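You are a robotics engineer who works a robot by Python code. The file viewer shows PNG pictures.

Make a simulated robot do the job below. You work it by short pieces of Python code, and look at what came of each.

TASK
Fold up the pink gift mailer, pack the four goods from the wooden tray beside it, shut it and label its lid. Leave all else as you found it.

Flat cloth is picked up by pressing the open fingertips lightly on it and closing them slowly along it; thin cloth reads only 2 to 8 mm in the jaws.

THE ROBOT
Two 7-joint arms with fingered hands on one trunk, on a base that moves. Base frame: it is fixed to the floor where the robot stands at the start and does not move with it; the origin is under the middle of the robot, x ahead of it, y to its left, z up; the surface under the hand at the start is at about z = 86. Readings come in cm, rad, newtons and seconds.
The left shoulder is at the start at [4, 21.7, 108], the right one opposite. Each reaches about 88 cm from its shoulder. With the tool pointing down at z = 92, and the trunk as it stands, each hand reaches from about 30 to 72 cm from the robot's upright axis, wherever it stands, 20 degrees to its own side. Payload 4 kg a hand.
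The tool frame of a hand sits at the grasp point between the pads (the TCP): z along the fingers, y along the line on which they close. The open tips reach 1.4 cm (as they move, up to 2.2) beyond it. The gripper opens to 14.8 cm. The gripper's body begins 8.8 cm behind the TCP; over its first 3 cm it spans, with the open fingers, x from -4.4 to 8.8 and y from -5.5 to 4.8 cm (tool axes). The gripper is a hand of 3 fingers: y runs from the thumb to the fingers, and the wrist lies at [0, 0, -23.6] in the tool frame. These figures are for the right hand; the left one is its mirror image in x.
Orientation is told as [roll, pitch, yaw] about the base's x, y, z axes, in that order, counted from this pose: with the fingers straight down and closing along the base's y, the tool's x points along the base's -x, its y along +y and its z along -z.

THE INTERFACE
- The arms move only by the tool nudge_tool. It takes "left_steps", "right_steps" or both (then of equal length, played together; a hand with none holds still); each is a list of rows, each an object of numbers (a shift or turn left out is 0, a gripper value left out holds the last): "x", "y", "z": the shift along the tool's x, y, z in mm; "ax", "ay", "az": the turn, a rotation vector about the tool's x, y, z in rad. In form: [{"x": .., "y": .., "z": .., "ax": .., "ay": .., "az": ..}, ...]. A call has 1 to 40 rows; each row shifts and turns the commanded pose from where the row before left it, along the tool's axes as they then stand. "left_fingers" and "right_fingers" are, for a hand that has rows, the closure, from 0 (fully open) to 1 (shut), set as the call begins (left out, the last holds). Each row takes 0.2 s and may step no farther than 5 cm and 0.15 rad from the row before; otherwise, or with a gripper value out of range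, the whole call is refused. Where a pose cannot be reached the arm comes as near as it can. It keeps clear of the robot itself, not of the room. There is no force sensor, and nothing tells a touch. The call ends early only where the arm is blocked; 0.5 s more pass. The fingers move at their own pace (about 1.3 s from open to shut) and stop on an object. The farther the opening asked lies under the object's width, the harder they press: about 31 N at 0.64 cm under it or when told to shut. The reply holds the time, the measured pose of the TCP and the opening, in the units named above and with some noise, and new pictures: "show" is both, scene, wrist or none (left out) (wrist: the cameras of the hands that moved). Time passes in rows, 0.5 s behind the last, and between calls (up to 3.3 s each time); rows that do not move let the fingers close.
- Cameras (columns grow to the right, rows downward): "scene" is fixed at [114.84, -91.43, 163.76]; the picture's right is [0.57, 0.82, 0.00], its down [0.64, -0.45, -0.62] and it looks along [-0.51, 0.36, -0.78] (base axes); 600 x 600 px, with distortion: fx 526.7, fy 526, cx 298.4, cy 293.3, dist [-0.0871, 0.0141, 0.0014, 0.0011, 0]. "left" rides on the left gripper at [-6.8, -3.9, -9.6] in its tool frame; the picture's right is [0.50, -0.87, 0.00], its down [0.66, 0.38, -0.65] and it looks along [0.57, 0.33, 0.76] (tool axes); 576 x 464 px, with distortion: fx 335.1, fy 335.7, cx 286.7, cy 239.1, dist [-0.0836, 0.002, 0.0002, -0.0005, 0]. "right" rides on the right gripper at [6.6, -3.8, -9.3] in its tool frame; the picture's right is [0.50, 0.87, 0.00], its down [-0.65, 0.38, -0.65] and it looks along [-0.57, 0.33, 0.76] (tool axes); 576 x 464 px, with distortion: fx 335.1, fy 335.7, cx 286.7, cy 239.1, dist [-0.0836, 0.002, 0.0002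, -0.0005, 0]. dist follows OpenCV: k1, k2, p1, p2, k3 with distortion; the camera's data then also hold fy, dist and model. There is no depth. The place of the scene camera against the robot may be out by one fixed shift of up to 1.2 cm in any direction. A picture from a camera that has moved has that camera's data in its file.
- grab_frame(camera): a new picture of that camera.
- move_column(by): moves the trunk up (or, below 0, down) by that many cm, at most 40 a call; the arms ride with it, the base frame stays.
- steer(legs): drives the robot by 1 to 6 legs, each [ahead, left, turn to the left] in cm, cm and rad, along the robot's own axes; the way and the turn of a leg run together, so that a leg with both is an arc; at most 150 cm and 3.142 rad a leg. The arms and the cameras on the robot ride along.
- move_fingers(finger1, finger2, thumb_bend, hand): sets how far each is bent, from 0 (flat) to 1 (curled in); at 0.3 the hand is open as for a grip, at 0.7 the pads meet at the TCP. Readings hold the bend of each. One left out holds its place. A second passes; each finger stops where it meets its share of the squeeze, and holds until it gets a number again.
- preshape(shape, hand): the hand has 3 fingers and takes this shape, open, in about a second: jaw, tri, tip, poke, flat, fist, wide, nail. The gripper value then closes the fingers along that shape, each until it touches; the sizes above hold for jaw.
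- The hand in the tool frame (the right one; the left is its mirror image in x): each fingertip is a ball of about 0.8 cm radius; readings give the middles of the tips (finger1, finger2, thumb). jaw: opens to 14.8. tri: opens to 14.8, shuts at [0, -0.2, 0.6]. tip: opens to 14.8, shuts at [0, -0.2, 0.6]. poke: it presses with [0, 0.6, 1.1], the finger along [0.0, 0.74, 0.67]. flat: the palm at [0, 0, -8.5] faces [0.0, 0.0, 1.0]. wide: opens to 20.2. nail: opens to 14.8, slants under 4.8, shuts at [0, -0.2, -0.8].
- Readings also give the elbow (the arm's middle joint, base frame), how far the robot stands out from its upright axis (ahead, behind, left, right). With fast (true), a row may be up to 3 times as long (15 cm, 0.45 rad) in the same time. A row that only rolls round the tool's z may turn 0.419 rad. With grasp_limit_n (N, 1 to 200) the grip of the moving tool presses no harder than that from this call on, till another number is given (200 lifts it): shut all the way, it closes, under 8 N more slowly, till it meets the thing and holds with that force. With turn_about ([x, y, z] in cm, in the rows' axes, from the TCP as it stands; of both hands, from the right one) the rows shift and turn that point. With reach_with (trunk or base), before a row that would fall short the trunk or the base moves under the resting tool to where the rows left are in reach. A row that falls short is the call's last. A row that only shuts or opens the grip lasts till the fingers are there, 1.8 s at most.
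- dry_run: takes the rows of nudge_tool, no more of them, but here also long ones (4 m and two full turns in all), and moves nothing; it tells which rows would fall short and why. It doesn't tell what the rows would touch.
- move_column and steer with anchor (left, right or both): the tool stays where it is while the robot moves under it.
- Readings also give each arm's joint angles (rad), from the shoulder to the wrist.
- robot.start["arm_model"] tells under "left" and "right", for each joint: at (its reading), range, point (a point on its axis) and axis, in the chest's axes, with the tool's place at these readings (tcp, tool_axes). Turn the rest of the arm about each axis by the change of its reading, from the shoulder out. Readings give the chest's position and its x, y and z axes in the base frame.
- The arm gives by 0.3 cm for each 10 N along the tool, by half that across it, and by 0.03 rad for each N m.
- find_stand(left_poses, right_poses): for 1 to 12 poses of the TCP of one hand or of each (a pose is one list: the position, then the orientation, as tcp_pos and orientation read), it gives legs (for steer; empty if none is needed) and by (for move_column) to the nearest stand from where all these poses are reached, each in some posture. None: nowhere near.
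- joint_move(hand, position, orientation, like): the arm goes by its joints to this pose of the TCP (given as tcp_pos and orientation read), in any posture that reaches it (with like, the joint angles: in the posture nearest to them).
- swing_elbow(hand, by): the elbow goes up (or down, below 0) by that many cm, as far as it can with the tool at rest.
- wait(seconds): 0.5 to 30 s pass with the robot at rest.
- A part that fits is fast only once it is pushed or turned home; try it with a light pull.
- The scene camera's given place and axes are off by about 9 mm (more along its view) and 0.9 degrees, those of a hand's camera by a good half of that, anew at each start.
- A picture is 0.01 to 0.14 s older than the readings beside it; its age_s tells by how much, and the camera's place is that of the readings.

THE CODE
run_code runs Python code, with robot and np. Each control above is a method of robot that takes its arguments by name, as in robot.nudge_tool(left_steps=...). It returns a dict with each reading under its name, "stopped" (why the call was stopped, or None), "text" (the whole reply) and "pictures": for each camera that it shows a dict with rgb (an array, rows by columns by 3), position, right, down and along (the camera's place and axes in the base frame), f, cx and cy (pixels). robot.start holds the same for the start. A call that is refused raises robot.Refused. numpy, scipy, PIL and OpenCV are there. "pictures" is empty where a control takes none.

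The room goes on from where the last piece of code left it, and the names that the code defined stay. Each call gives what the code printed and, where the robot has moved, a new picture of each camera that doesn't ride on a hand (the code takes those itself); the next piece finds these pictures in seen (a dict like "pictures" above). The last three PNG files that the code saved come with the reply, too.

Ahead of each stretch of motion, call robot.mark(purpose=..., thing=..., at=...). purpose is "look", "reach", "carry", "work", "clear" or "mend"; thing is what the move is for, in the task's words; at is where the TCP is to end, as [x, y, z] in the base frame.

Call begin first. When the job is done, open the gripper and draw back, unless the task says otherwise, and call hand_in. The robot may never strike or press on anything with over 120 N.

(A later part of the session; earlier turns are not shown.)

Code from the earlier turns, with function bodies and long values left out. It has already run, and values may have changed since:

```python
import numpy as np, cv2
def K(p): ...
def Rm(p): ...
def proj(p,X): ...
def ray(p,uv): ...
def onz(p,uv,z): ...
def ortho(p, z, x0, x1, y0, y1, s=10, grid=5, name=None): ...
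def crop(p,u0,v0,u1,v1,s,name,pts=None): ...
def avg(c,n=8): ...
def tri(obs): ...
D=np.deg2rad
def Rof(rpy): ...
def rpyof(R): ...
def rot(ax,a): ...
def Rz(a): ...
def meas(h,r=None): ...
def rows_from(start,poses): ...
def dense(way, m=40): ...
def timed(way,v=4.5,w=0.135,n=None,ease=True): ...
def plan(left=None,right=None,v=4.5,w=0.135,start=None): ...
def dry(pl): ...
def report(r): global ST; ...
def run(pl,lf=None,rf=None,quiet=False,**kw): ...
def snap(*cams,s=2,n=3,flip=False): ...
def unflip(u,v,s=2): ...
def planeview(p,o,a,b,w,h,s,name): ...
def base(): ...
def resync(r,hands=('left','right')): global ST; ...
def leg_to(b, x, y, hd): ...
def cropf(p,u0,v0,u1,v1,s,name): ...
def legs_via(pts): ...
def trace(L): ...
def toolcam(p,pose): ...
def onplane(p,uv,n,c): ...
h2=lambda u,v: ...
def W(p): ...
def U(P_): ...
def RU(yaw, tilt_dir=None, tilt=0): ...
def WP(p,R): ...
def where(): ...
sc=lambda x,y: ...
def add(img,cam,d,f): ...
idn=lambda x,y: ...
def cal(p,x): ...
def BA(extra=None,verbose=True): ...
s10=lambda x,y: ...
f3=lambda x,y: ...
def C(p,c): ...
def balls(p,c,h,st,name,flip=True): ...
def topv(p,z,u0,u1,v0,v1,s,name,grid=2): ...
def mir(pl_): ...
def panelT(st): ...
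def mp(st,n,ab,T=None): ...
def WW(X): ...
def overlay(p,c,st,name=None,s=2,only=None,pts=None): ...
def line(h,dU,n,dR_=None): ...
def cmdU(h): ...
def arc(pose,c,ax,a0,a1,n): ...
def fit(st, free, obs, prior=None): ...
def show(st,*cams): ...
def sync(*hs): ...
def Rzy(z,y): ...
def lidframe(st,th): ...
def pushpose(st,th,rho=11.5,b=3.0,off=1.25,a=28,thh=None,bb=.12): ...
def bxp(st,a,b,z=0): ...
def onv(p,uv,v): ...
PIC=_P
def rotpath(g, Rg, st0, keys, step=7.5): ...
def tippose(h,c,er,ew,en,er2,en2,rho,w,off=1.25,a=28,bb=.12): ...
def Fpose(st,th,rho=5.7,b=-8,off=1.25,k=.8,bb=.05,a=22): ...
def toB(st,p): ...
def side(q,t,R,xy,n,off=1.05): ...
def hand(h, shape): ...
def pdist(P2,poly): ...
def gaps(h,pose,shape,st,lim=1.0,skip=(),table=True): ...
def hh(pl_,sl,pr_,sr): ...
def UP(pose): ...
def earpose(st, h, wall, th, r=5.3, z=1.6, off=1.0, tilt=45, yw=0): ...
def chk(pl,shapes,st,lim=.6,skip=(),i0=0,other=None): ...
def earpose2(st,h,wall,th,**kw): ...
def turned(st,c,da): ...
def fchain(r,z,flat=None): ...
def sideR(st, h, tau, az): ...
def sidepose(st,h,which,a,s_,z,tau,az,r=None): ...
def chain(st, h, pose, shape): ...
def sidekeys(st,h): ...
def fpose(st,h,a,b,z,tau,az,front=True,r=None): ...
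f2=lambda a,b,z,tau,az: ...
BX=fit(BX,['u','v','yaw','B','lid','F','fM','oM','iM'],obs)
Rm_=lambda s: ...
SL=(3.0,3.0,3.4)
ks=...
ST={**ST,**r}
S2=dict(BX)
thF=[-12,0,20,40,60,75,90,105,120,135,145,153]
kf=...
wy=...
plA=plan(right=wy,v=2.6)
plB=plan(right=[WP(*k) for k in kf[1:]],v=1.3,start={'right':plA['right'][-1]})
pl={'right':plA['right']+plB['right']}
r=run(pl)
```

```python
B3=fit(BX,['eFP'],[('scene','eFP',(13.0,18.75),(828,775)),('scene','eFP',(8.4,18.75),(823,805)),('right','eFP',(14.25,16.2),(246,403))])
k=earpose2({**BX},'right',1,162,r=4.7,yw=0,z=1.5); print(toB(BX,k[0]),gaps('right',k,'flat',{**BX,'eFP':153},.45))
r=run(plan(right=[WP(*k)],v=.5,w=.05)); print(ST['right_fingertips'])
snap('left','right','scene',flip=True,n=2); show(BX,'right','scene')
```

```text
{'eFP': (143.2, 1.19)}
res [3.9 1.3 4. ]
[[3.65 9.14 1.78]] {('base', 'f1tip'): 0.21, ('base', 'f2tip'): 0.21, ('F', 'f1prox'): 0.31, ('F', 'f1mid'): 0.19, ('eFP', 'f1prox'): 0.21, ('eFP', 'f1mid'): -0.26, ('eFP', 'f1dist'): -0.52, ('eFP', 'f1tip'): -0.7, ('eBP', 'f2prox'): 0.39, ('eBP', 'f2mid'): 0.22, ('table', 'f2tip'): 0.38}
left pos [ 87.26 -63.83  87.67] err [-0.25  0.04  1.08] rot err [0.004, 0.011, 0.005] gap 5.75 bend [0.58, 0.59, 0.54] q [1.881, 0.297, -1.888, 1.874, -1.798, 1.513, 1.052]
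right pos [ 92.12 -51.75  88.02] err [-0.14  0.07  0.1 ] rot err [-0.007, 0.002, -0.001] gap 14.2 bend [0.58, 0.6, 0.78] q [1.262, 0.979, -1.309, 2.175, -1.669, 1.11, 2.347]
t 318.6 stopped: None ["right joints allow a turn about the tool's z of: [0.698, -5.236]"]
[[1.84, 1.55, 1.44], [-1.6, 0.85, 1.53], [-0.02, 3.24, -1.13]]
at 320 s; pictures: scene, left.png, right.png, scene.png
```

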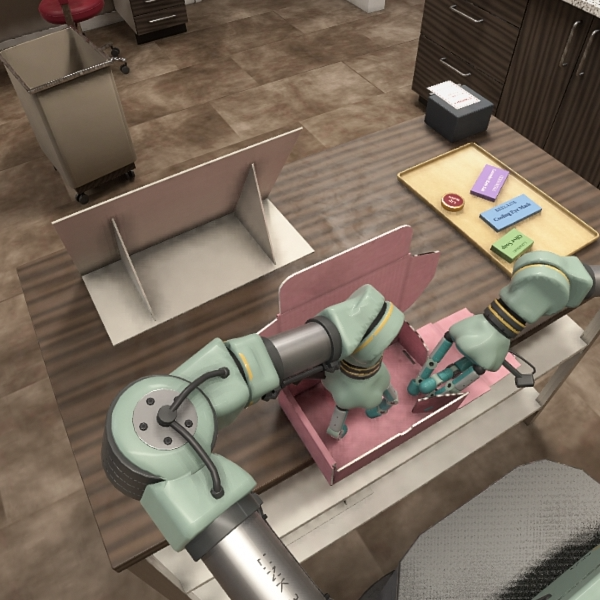

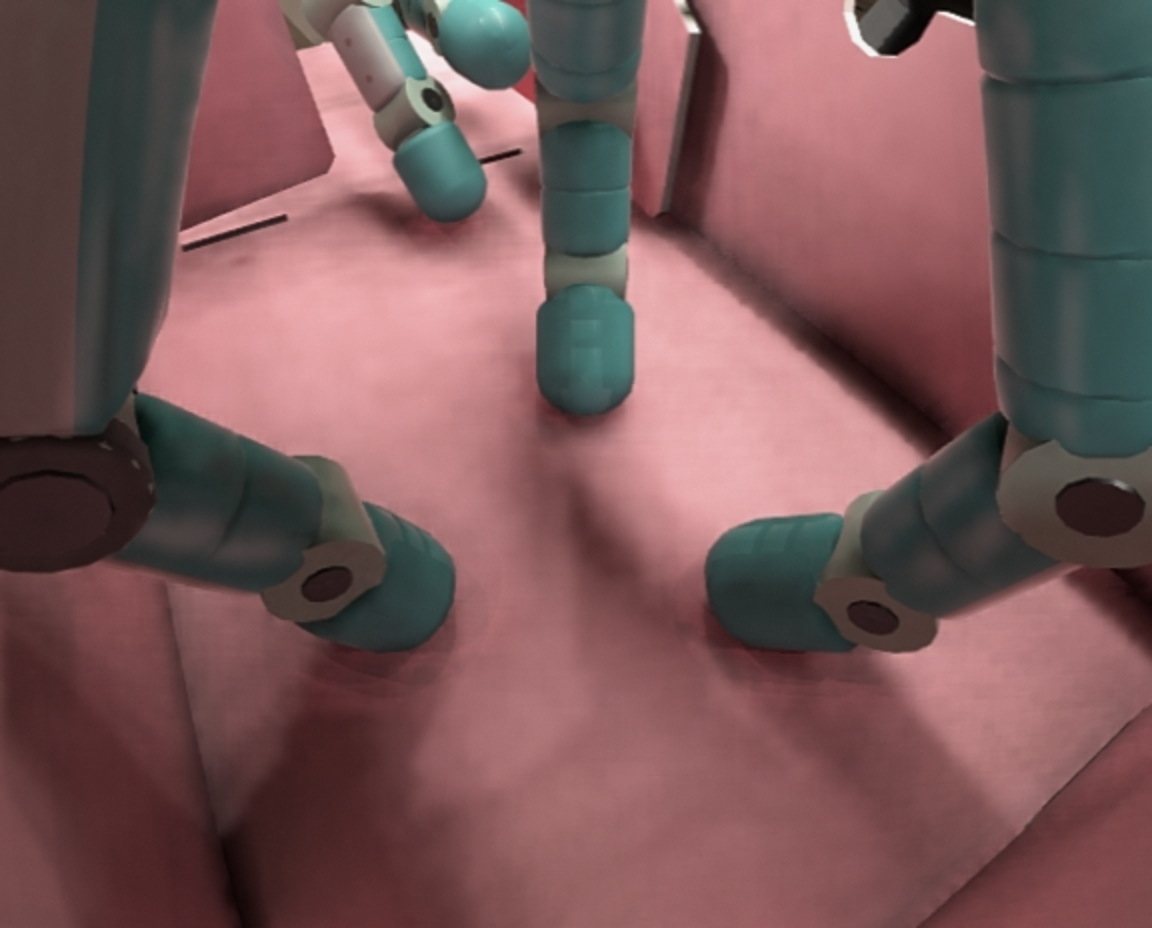

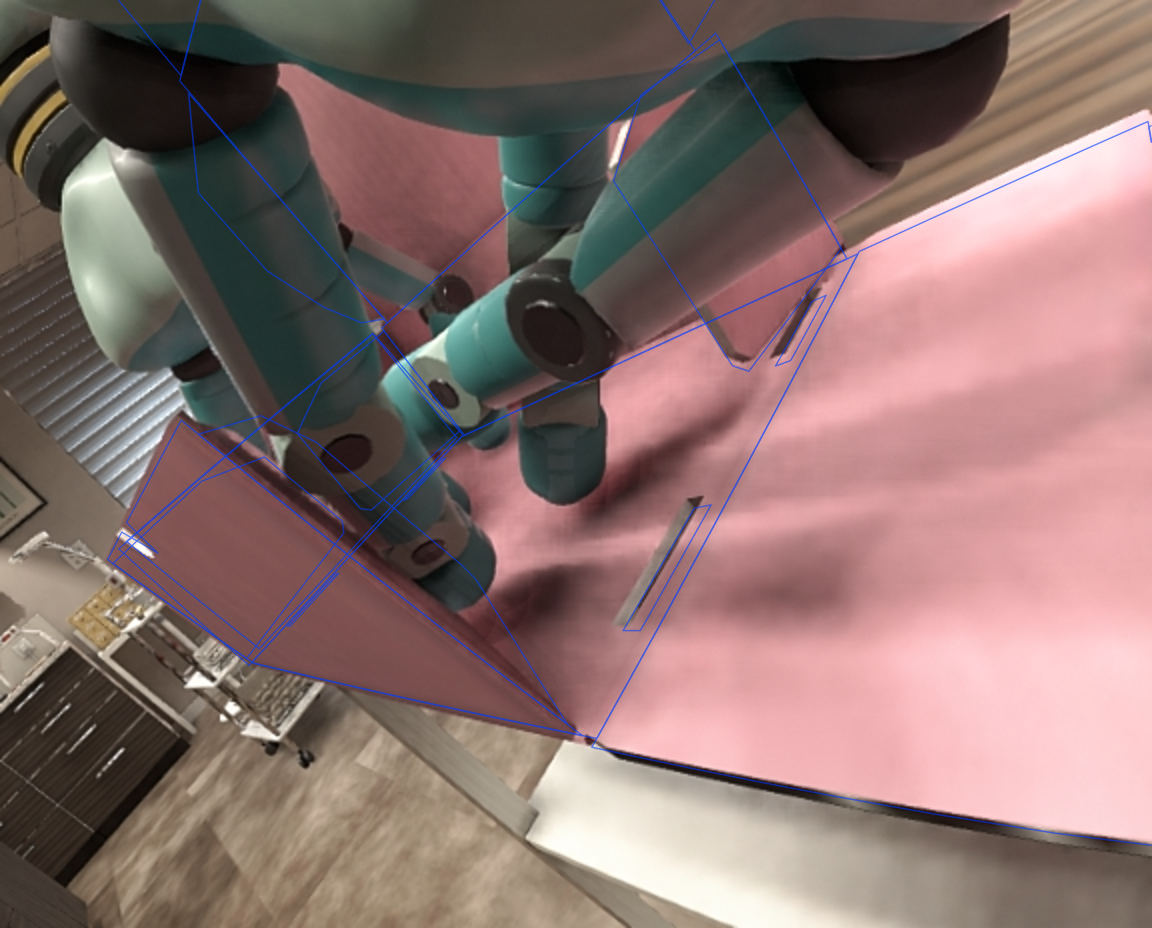

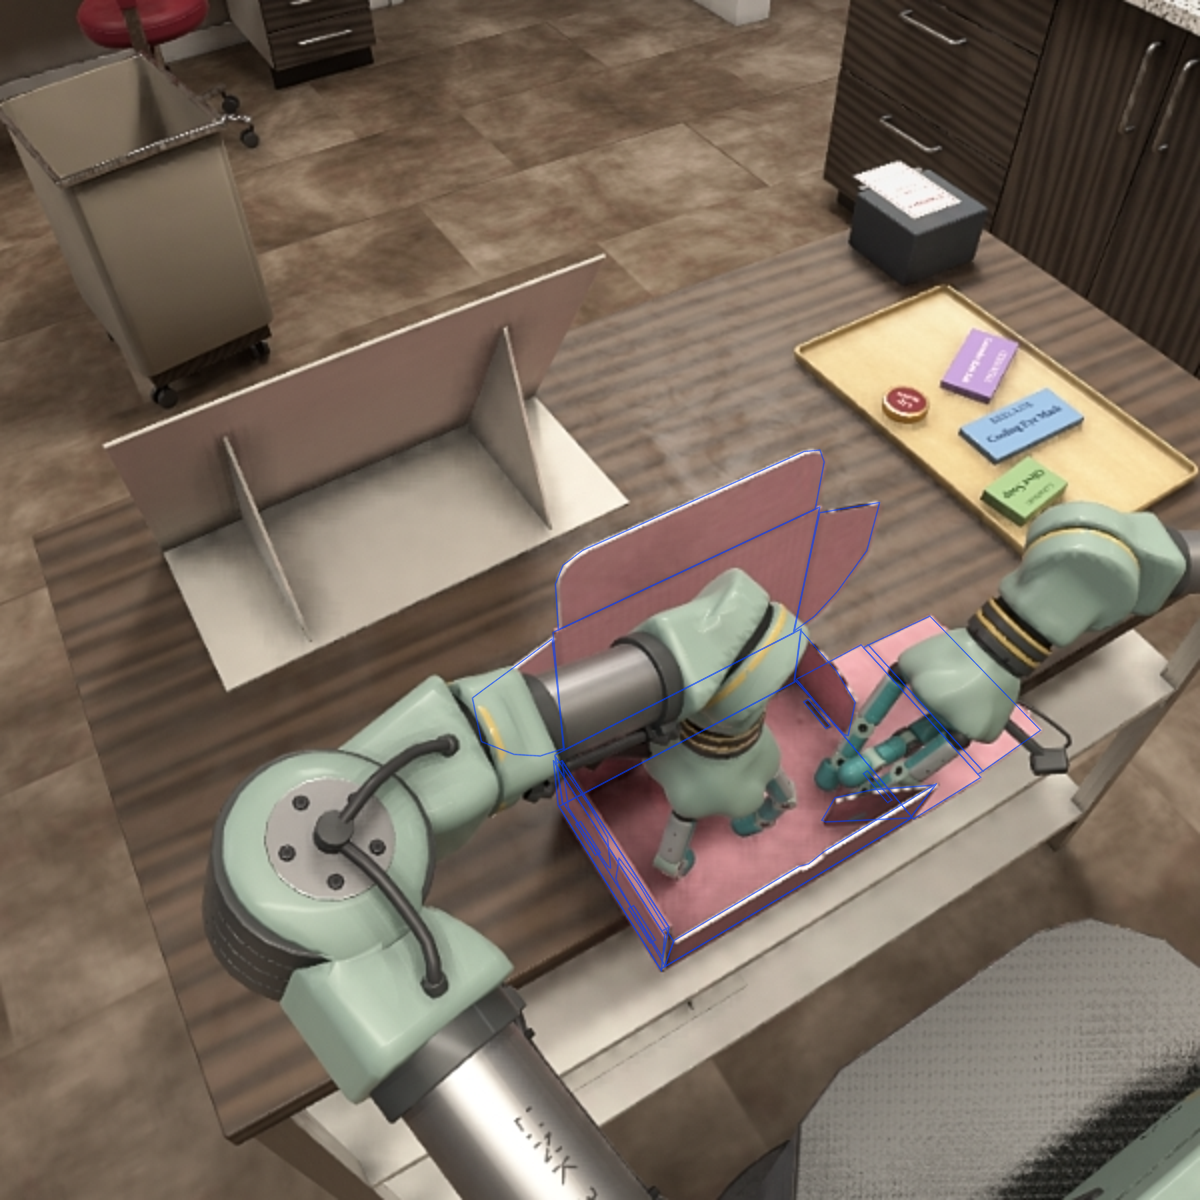

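```python
snap('left','right','scene',flip=True,n=3); show(BX,'left'); crop(PIC['scene'],390,350,490,430,9,'a.png')
B3=fit(BX,['eFP'],[('left','eFP',(13.0,18.75),(697,32)),('left','eFP',(8.4,18.75),(662,213))])
```

```text
{'eFP': (171.5, 0.85)}
res [1.6 1.5]
at 320 s; pictures: scene.png, left.png, a.png
```

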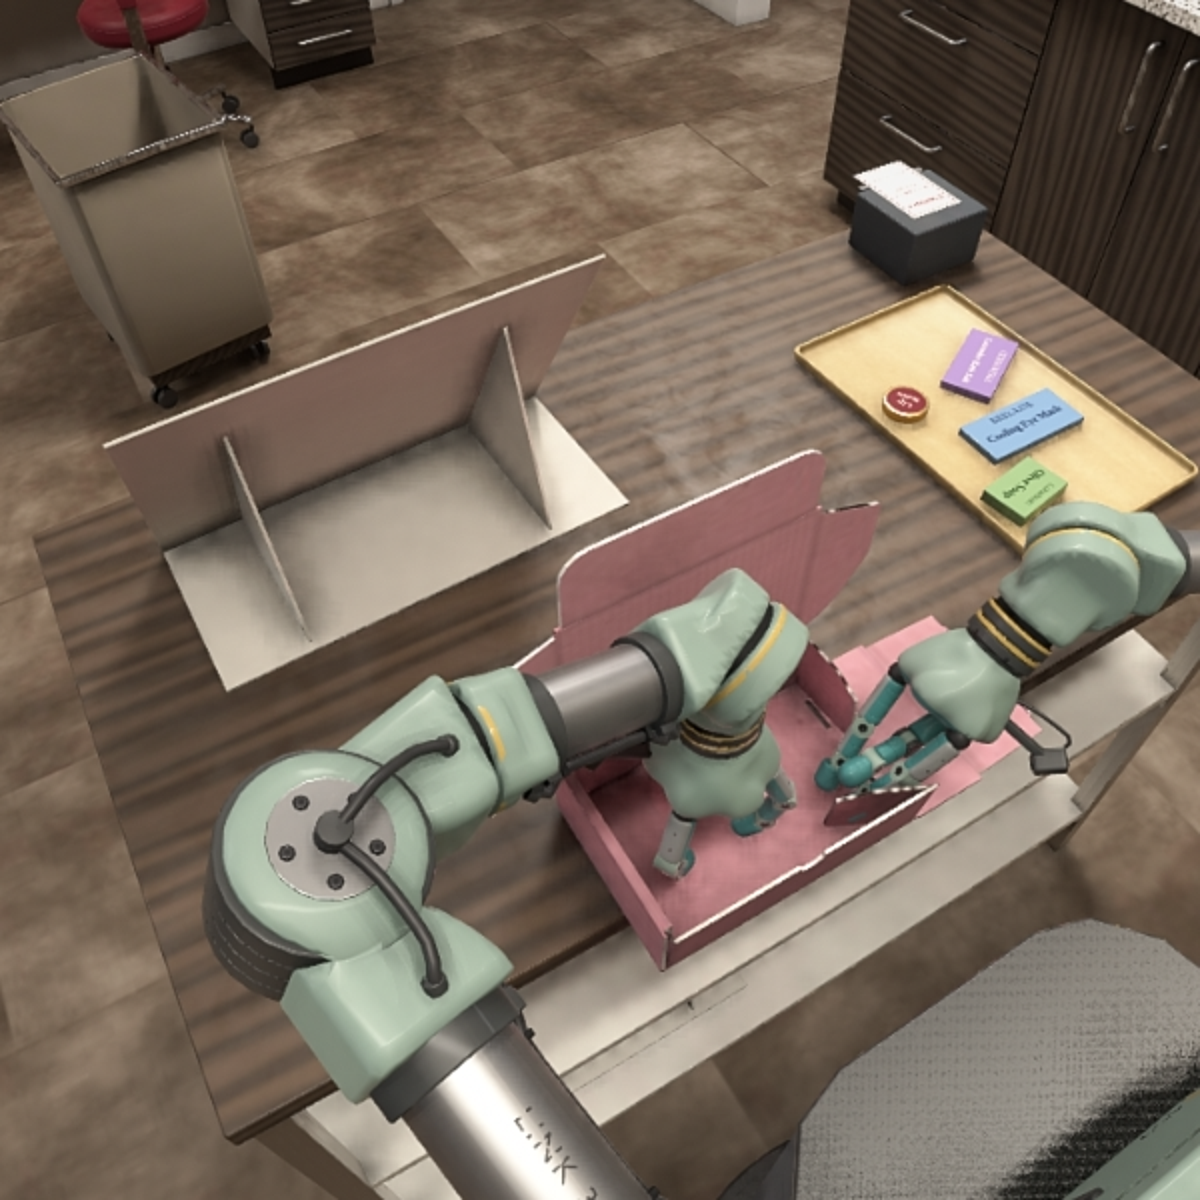

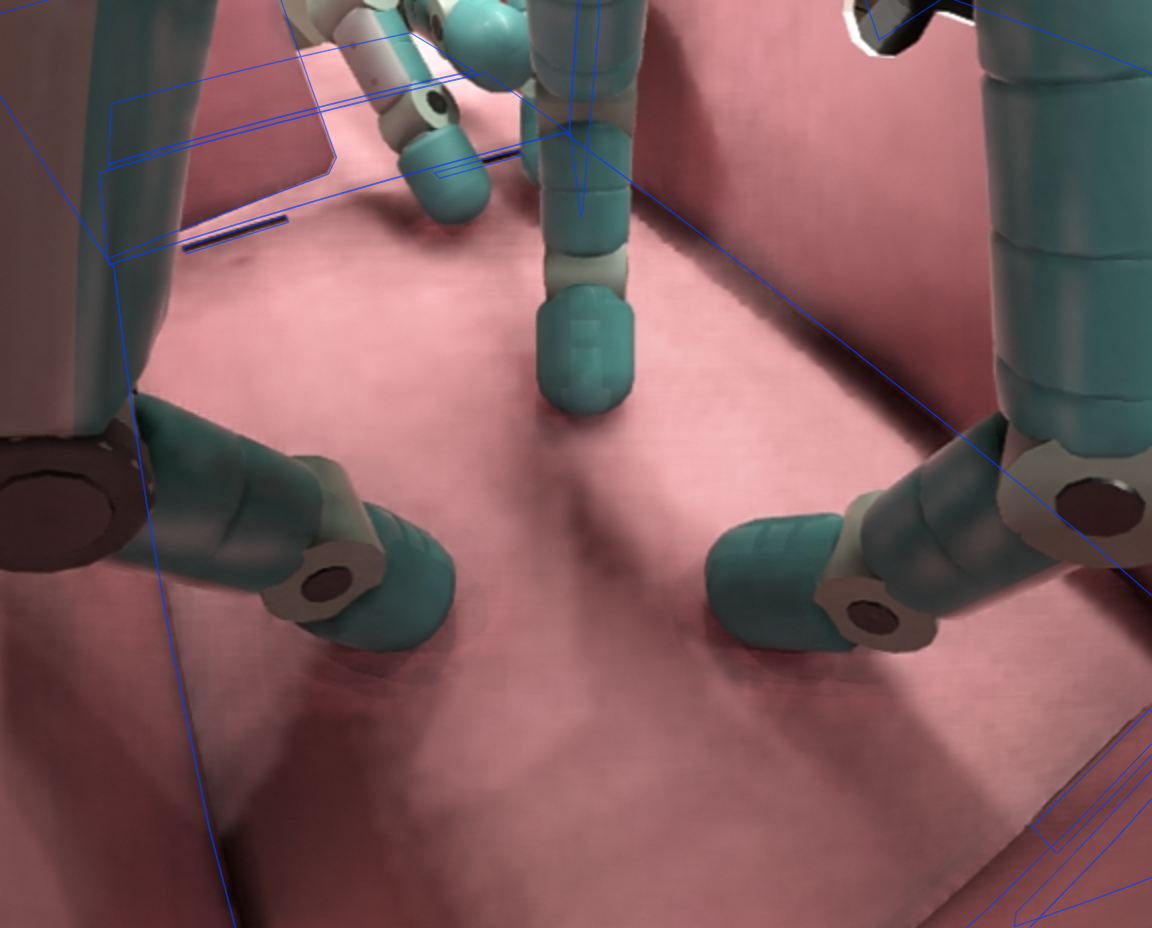

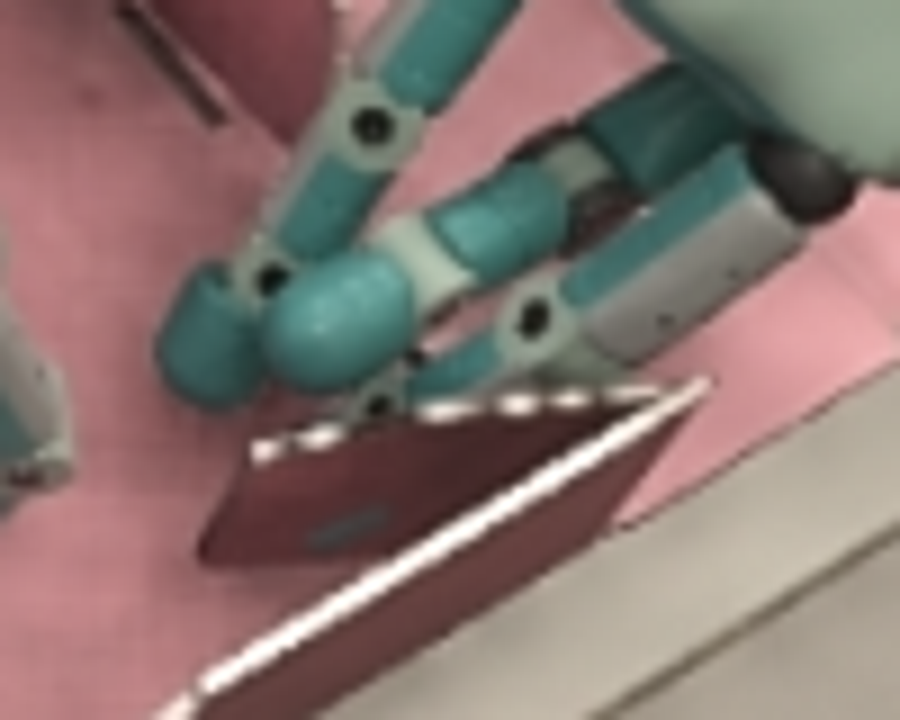

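```python
r=robot.wait(seconds=13); report(r)
snap('right','left','scene',flip=True); show(BX,'right','scene')
print(len(kf)); 
for k in kf: print(toB(BX,U(k[0]) if k[0][2]>50 else k[0]).round(1))
```

```text
left pos [ 87.26 -63.83  87.67] err [-0.25  0.04  1.08] rot err [0.004, 0.011, 0.005] gap 5.74 bend [0.58, 0.59, 0.54] q [1.881, 0.297, -1.888, 1.873, -1.798, 1.513, 1.052]
right pos [ 92.25 -51.84  87.97] err [-0.01 -0.02  0.05] rot err [-0.007, 0.002, -0.001] gap 14.2 bend [0.61, 0.6, 0.78] q [1.258, 0.979, -1.309, 2.176, -1.669, 1.108, 2.347]
t 332.7 stopped: None []
12
[[13.1 18.1  2.1]]
[[11.3 18.8  2.1]]
[[ 8.7 18.5  2.1]]
[[ 7.  17.7  2.1]]
[[ 5.6 16.5  2.1]]
[[ 4.5 15.4  2. ]]
[[ 3.3 14.4  2. ]]
[[ 2.9 13.5  2. ]]
[[ 2.9 12.5  2. ]]
[[ 3.2 11.6  1.9]]
[[ 3.4 10.8  1.8]]
[[ 3.6 10.2  1.8]]
at 333 s; pictures: scene, left.png, right.png, scene.png
```

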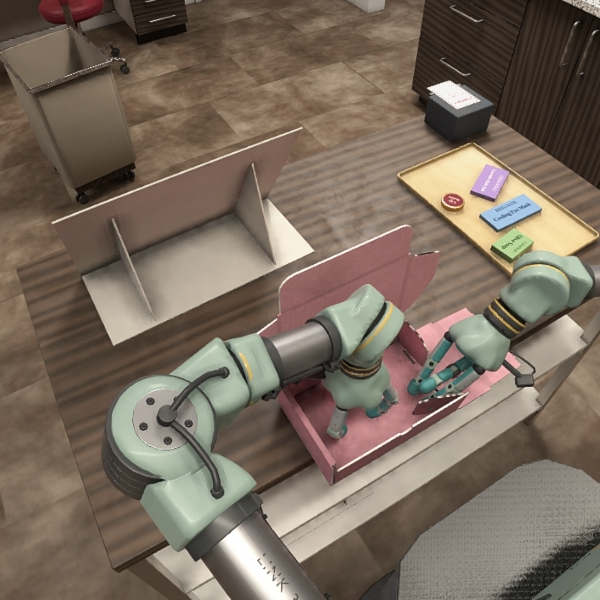

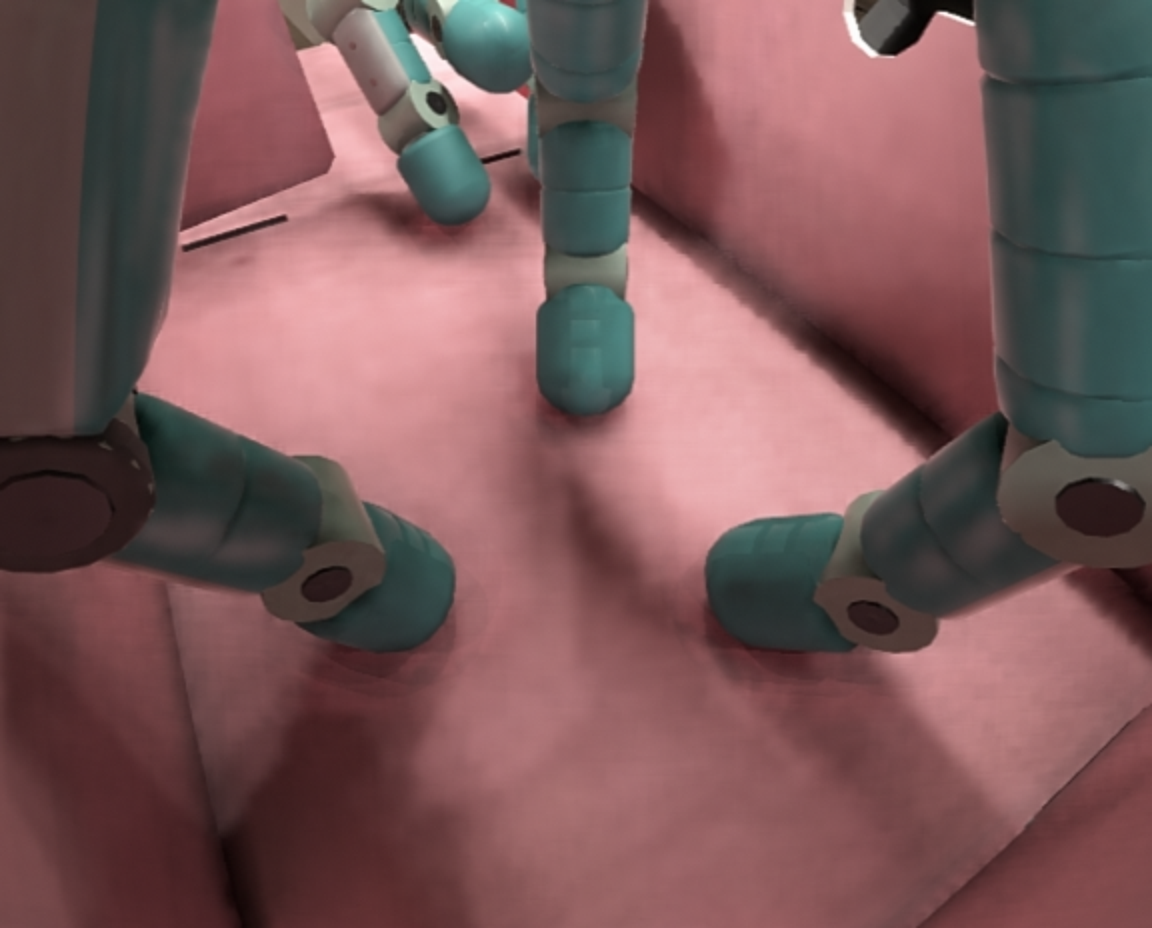

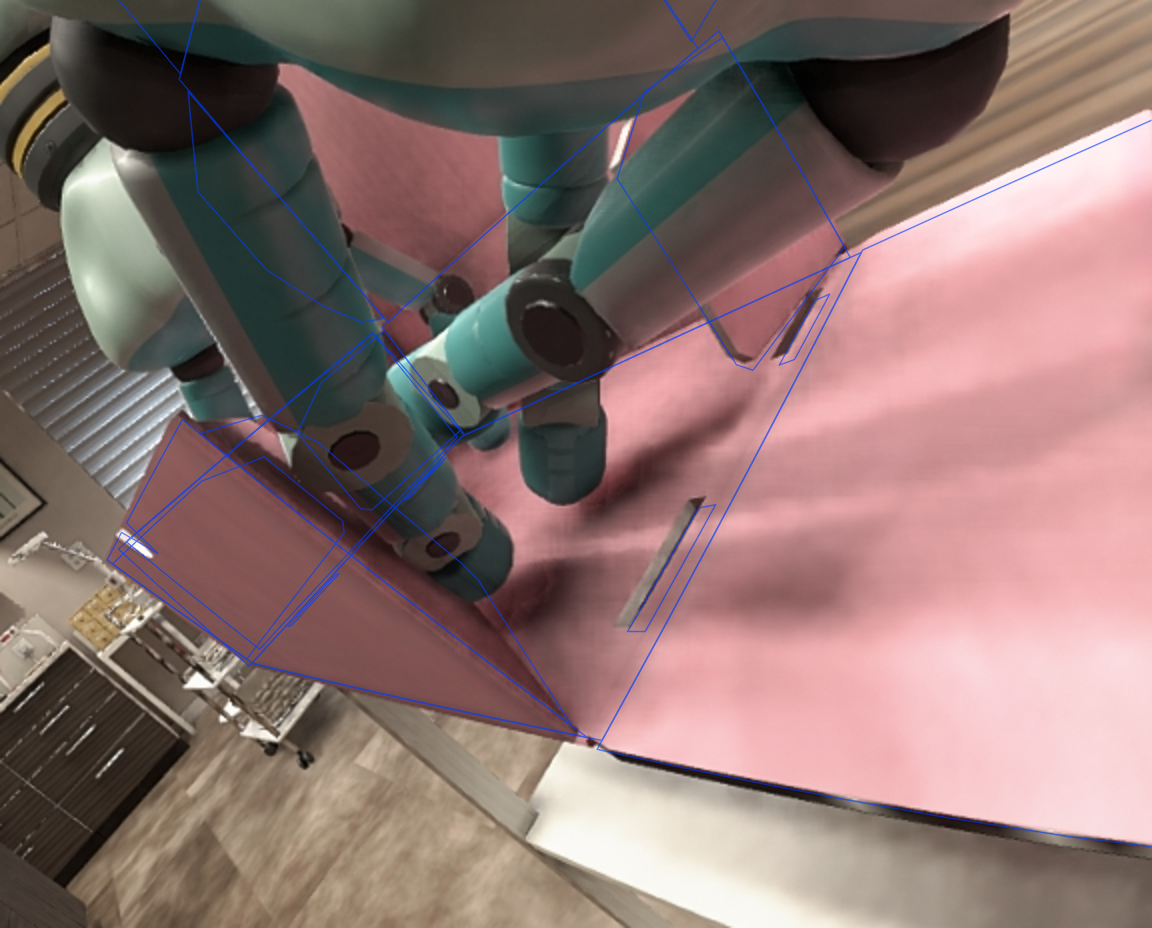

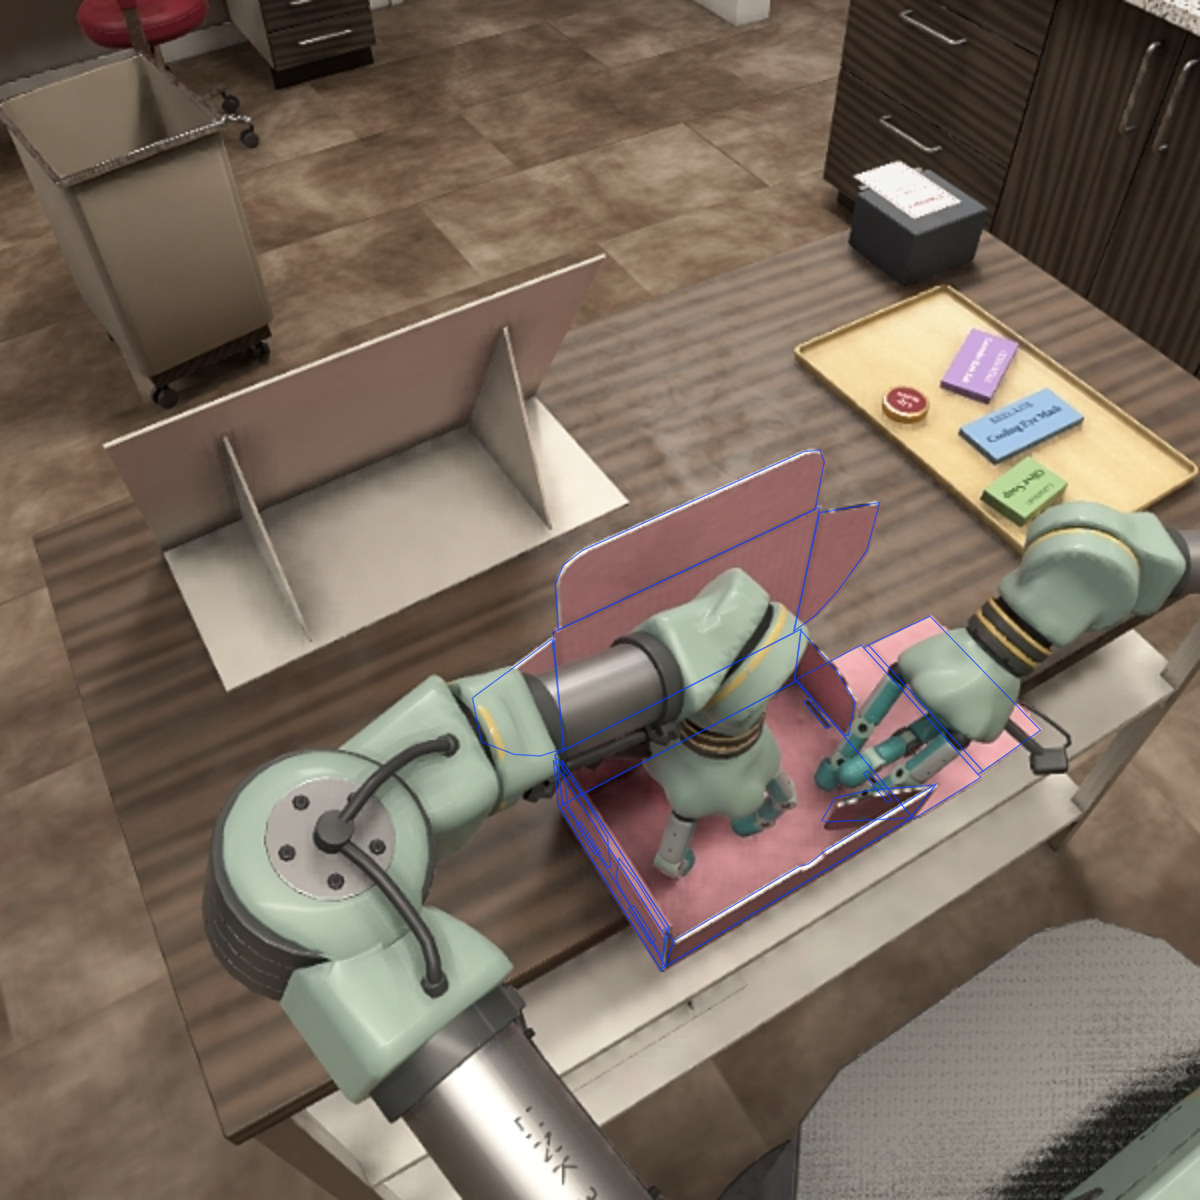

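```python
print(toB(BX,cmdU('right')[0]))
ks=[k if k[0][2]>50 else WP(*k) for k in kf]
pl=plan(right=ks[10:3:-1],v=1.5,w=.11)
print(len(pl['right']))
robot.mark(purpose='clear',thing='front right ear of the mailer',at=[float(x) for x in pl['right'][-1][0]])
r=run(pl)
snap('right','left','scene',flip=True); BX['eFP']=90; show(BX,'right','left','scene')
```

```text
[[3.65 9.14 1.78]]
7
left pos [ 87.26 -63.83  87.67] err [-0.25  0.04  1.08] rot err [0.004, 0.011, 0.005] gap 5.74 bend [0.58, 0.59, 0.54] q [1.88, 0.297, -1.888, 1.871, -1.798, 1.513, 1.051]
right pos [ 94.84 -44.76  88.2 ] err [ 0.01 -0.06  0.  ] rot err [-0.006, -0.003, -0.001] gap 0.0 bend [0.63, 0.6, 0.78] q [1.192, 1.234, -1.255, 2.278, -1.62, 1.051, 2.351]
t 334.6 stopped: None ["right joints allow a turn about the tool's z of: [0.524, -5.236]"]
at 335 s; pictures: scene, right.png, left.png, scene.png
```

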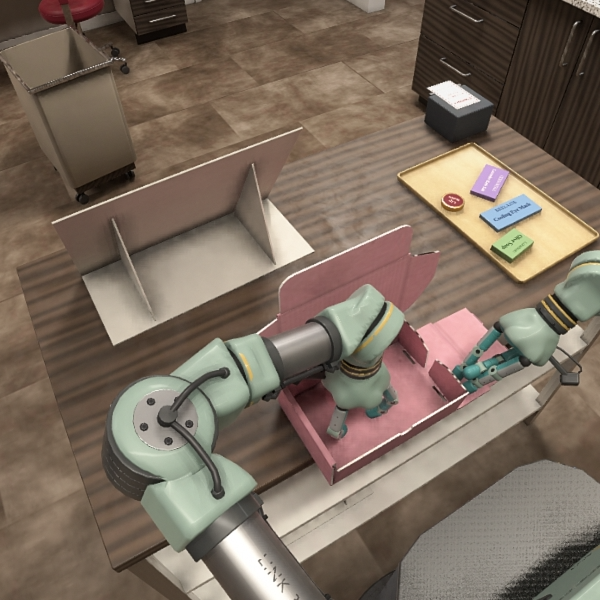

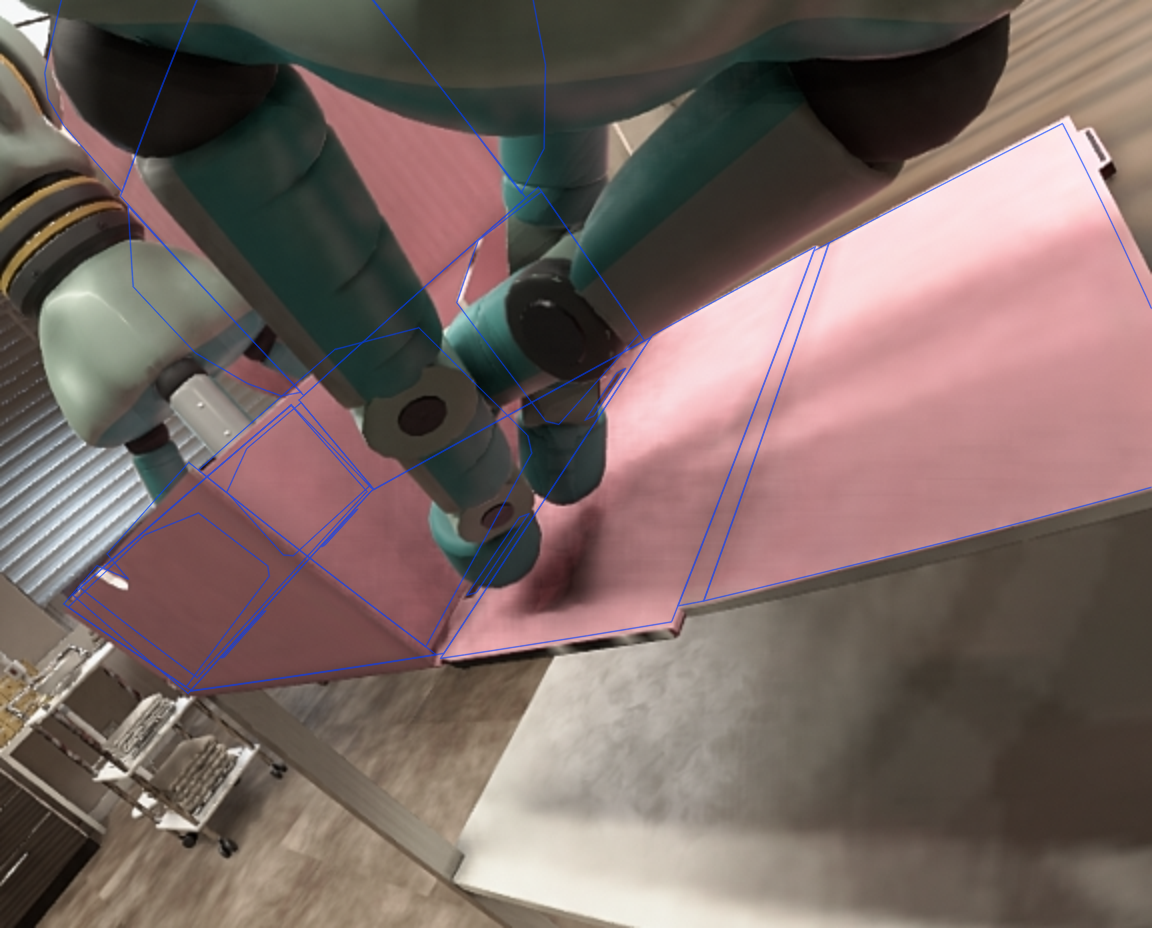

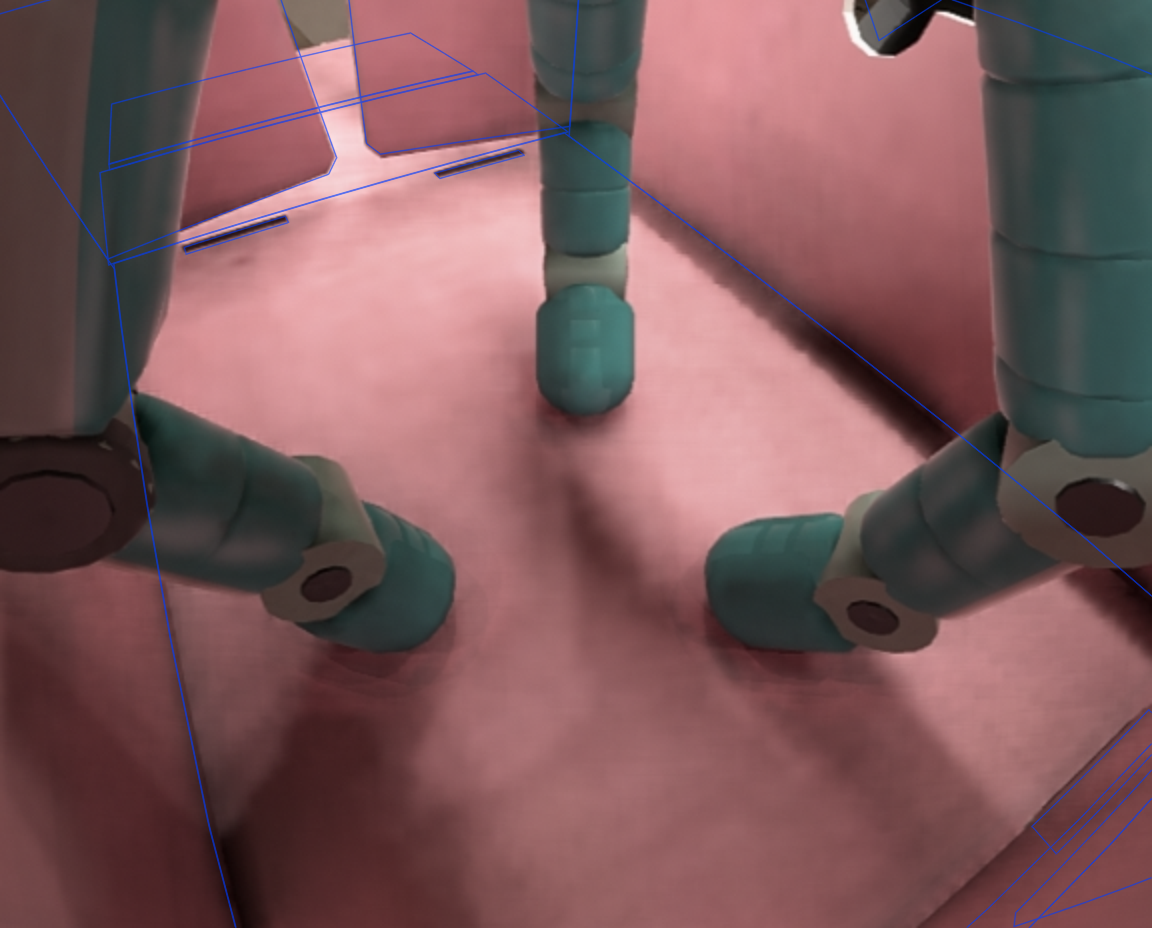

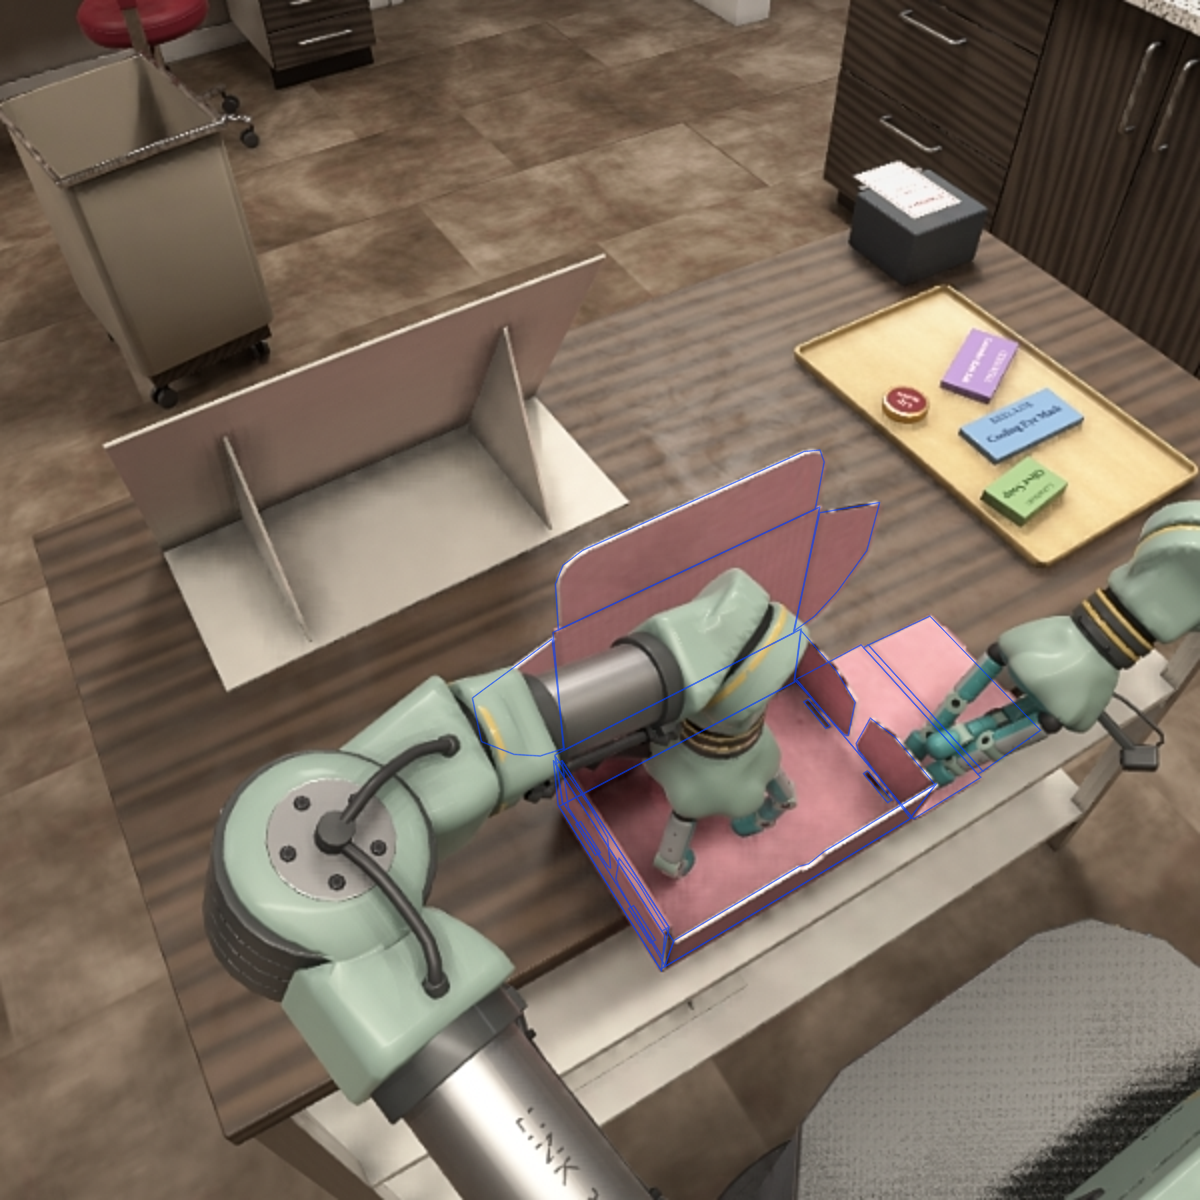

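```python
h='right'
k0=sidepose(BX,h,'lift',9.5,-13.5,7.5,68,66)
cu=cmdU(h)
mid=(cu[0]+Rz(D(BX['yaw']))@[0.5,2.5,1.8],cu[1])
pl1=plan(right=[WP(*mid),WP(*k0)],v=3.5,w=.13)
SR=(3.3,3.3,3.3)
print(len(pl1['right'])); chk(pl1,{'right':'flat','left':SL},BX,lim=.8,other=True)
dry(pl1)
print('open jaw at k0',gaps(h,k0,(8.2,8.2,8.2),BX,1.5))
ks=sidekeys(BX,h)
pl2=plan(right=[WP(*sidepose(BX,h,'lift',10.5,-11.5,1,88,52)),WP(*sidepose(BX,h,'lift',8.6,-10.5,-3,96,48)),WP(*ks[0])],start={'right':WP(*k0)},v=2.5,w=.13)
print(len(pl2['right'])); chk(pl2,{'right':SR,'left':SL},BX,lim=.8,other=True)
roll=[sidepose(BX,h,'th',.6,s,z,t,90) for s,z,t in [(-1.15,6.7,68),(-1.1,6.5,50),(-1.1,6.25,33),(-1.1,6.15,17),(-1.1,5.9,2),(-1.1,3.1,0)]]
allk=[WP(*k0),WP(*sidepose(BX,h,'lift',10.5,-11.5,1,88,52)),WP(*sidepose(BX,h,'lift',8.6,-10.5,-3,96,48))]+[WP(*k) for k in ks[:7]+roll]
plall=plan(right=allk)
dry(plall)
for k in ks[:7]+roll:
    print(toB(BX,k[0]).round(1), hh(cmdU('left'),SL,k,SR), {kk:v for kk,v in gaps(h,k,SR,BX,.8).items() if kk[0] not in('oP','sP','iP')})
```

```text
6
every row is in reach
right fingertips at the last pose, as now bent (base frame): [[102.6, -38.5, 92.7], [100.4, -37.3, 92.5], [102.6, -36.8, 95.8]]
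open jaw at k0 {}
8
every row is in reach
right fingertips at the last pose, as now bent (base frame): [[90.0, -52.0, 88.5], [87.6, -51.7, 88.4], [89.0, -54.3, 91.0]]
[[ 8.4 20.5 -5. ]] (17.44, 'f2mid', 'f1tip') {}
[[ 8.4 20.5 -2.7]] (16.57, 'f2mid', 'f1tip') {}
[[ 8.1 20.3  0.5]] (15.63, 'f2mid', 'f1tip') {}
[[ 7.6 19.8  4. ]] (15.44, 'f2mid', 'f1tip') {}
[[ 6.3 18.7  6.7]] (13.89, 'f2mid', 'f2tip') {}
[[ 3.2 16.3  8.5]] (11.89, 'f2mid', 'f2tip') {}
[[ 0.6 12.7  9.2]] (8.79, 'f2mid', 'f1tip') {('eFP', 'thtip'): 0.59}
[[ 0.6 12.3 10. ]] (8.72, 'f2prox', 'f1tip') {('eFP', 'thtip'): 0.53}
[[ 0.6 11.3  9.4]] (7.05, 'f2prox', 'f1tip') {('eFP', 'thtip'): 0.43}
[[ 0.6 10.5  8.6]] (5.52, 'f2mid', 'f1tip') {('eFP', 'thtip'): 0.4}
[[ 0.6 10.   7.7]] (4.41, 'f2mid', 'f1tip') {('eFP', 'thtip'): 0.4}
[[0.6 9.7 6.6]] (3.81, 'f2mid', 'f1tip') {('eFP', 'thdist'): 0.72, ('eFP', 'thtip'): 0.39}
[[0.6 9.7 3.7]] (3.35, 'f2mid', 'f1mid') {('eFP', 'thdist'): 0.65, ('eFP', 'thtip'): 0.35, ('eBP', 'thtip'): 0.78}
at 335 s; pictures: scene
```

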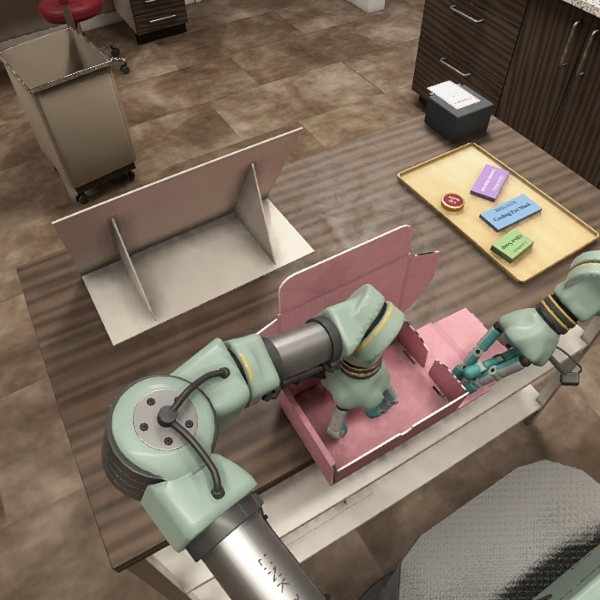

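```python
robot.mark(purpose='reach',thing='right side wall of the mailer',at=[float(x) for x in WP(*ks[0])[0]])
r=run(pl1)
r=robot.preshape(shape='jaw',hand='right'); report(r)
pl2=plan(right=[WP(*sidepose(BX,h,'lift',10.5,-11.5,1,88,52)),WP(*sidepose(BX,h,'lift',8.6,-10.5,-3,96,48)),WP(*ks[0])],v=2.2,w=.11)
chk(pl2,{'right':(8.2,8.2,8.2),'left':SL},BX,lim=.5)
print(len(pl2['right']))
```

```text
left pos [ 87.27 -63.82  87.67] err [-0.24  0.05  1.08] rot err [0.004, 0.011, 0.005] gap 5.74 bend [0.58, 0.59, 0.54] q [1.881, 0.297, -1.888, 1.869, -1.794, 1.513, 1.045]
right pos [102.7  -36.67  92.45] err [ 0.05 -0.08  0.12] rot err [-0.005, 0.004, 0.001] gap 0.0 bend [0.63, 0.6, 0.78] q [1.138, 1.813, -1.538, 2.386, -0.541, 0.581, 1.405]
t 336.5 stopped: None ["right joints allow a turn about the tool's z of: [3.491, -4.887]"]
left pos [ 87.27 -63.82  87.67] err [-0.24  0.05  1.08] rot err [0.004, 0.011, 0.005] gap 5.74 bend [0.58, 0.59, 0.54] q [1.881, 0.297, -1.888, 1.869, -1.794, 1.513, 1.045]
right pos [102.7  -36.69  92.45] err [ 0.05 -0.1   0.12] rot err [-0.005, 0.004, 0.001] gap 14.7 bend [0.33, 0.31, 0.31] q [1.138, 1.812, -1.538, 2.386, -0.541, 0.581, 1.405]
t 337.4 stopped: None []
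right 5 [12.5 21.3 -2.9] {('iP', 'f2dist'): 0.01, ('iP', 'f2tip'): -0.02} 
right 6 [11.4 20.8 -4.5] {('iP', 'f2dist'): -0.46, ('iP', 'f2tip'): -0.62} 
right 7 [ 9.4 20.6 -5. ] {('iP', 'f2dist'): 0.0, ('iP', 'f2tip'): -0.18} 
right 8 [ 8.4 20.5 -5. ] {('iP', 'f2dist'): 0.05, ('iP', 'f2tip'): -0.14, ('table', 'f2dist'): 0.07, ('table', 'f2tip'): -0.44} 
9
at 337 s; pictures: scene
```

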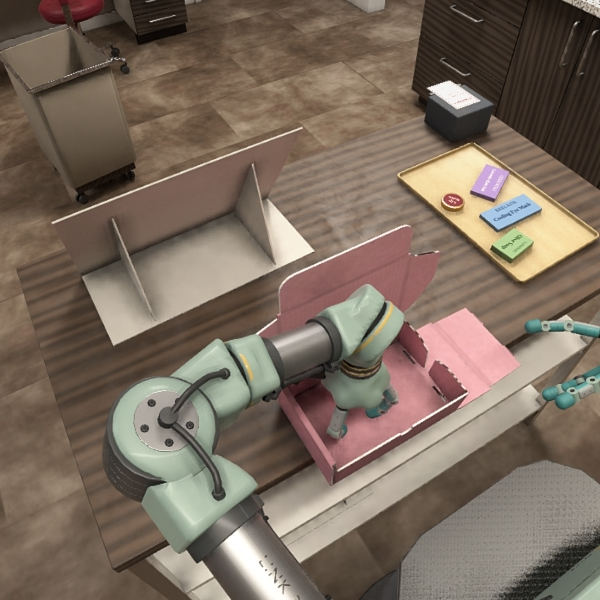

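```python
r=run(pl2,rf=.66)
print(ST['right_fingertips'])
robot.mark(purpose='work',thing='right side wall of the mailer',at=[float(x) for x in WP(*ks[6])[0]])
pl=plan(right=[WP(*k) for k in ks[1:7]],v=1.5,w=.11)
r=run(pl)
snap('right','left','scene',flip=True)
```

```text
left pos [ 87.25 -63.82  87.67] err [-0.26  0.05  1.08] rot err [0.004, 0.011, 0.005] gap 5.74 bend [0.58, 0.59, 0.54] q [1.888, 0.295, -1.899, 1.871, -1.785, 1.499, 1.051]
right pos [ 97.94 -41.01  81.18] err [-0.09 -0.1   0.05] rot err [-0.009, 0.003, -0.002] gap 4.98 bend [0.56, 0.57, 0.56] q [1.012, 1.237, -2.248, 2.112, 0.857, 1.232, -0.812]
t 340.0 stopped: None ["right joints allow a turn about the tool's z of: [3.84, -2.269]"]
[[2.91, 1.69, 0.63], [-2.77, 1.56, 0.6], [-0.04, -3.38, 0.63]]
left pos [ 87.26 -63.82  87.67] err [-0.25  0.05  1.08] rot err [0.004, 0.011, 0.005] gap 5.75 bend [0.58, 0.59, 0.54] q [1.89, 0.295, -1.901, 1.873, -1.784, 1.499, 1.052]
right pos [ 89.48 -47.9   95.54] err [-0.07  0.09  0.18] rot err [-0.005, 0.001, -0.001] gap 5.04 bend [0.56, 0.57, 0.56] q [1.848, 1.089, -2.142, 1.967, -0.281, 0.791, 1.189]
t 344.1 stopped: None ["right joints allow a turn about the tool's z of: [2.094, -4.712]"]
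at 344 s; pictures: scene, right.png, left.png, scene.png
```

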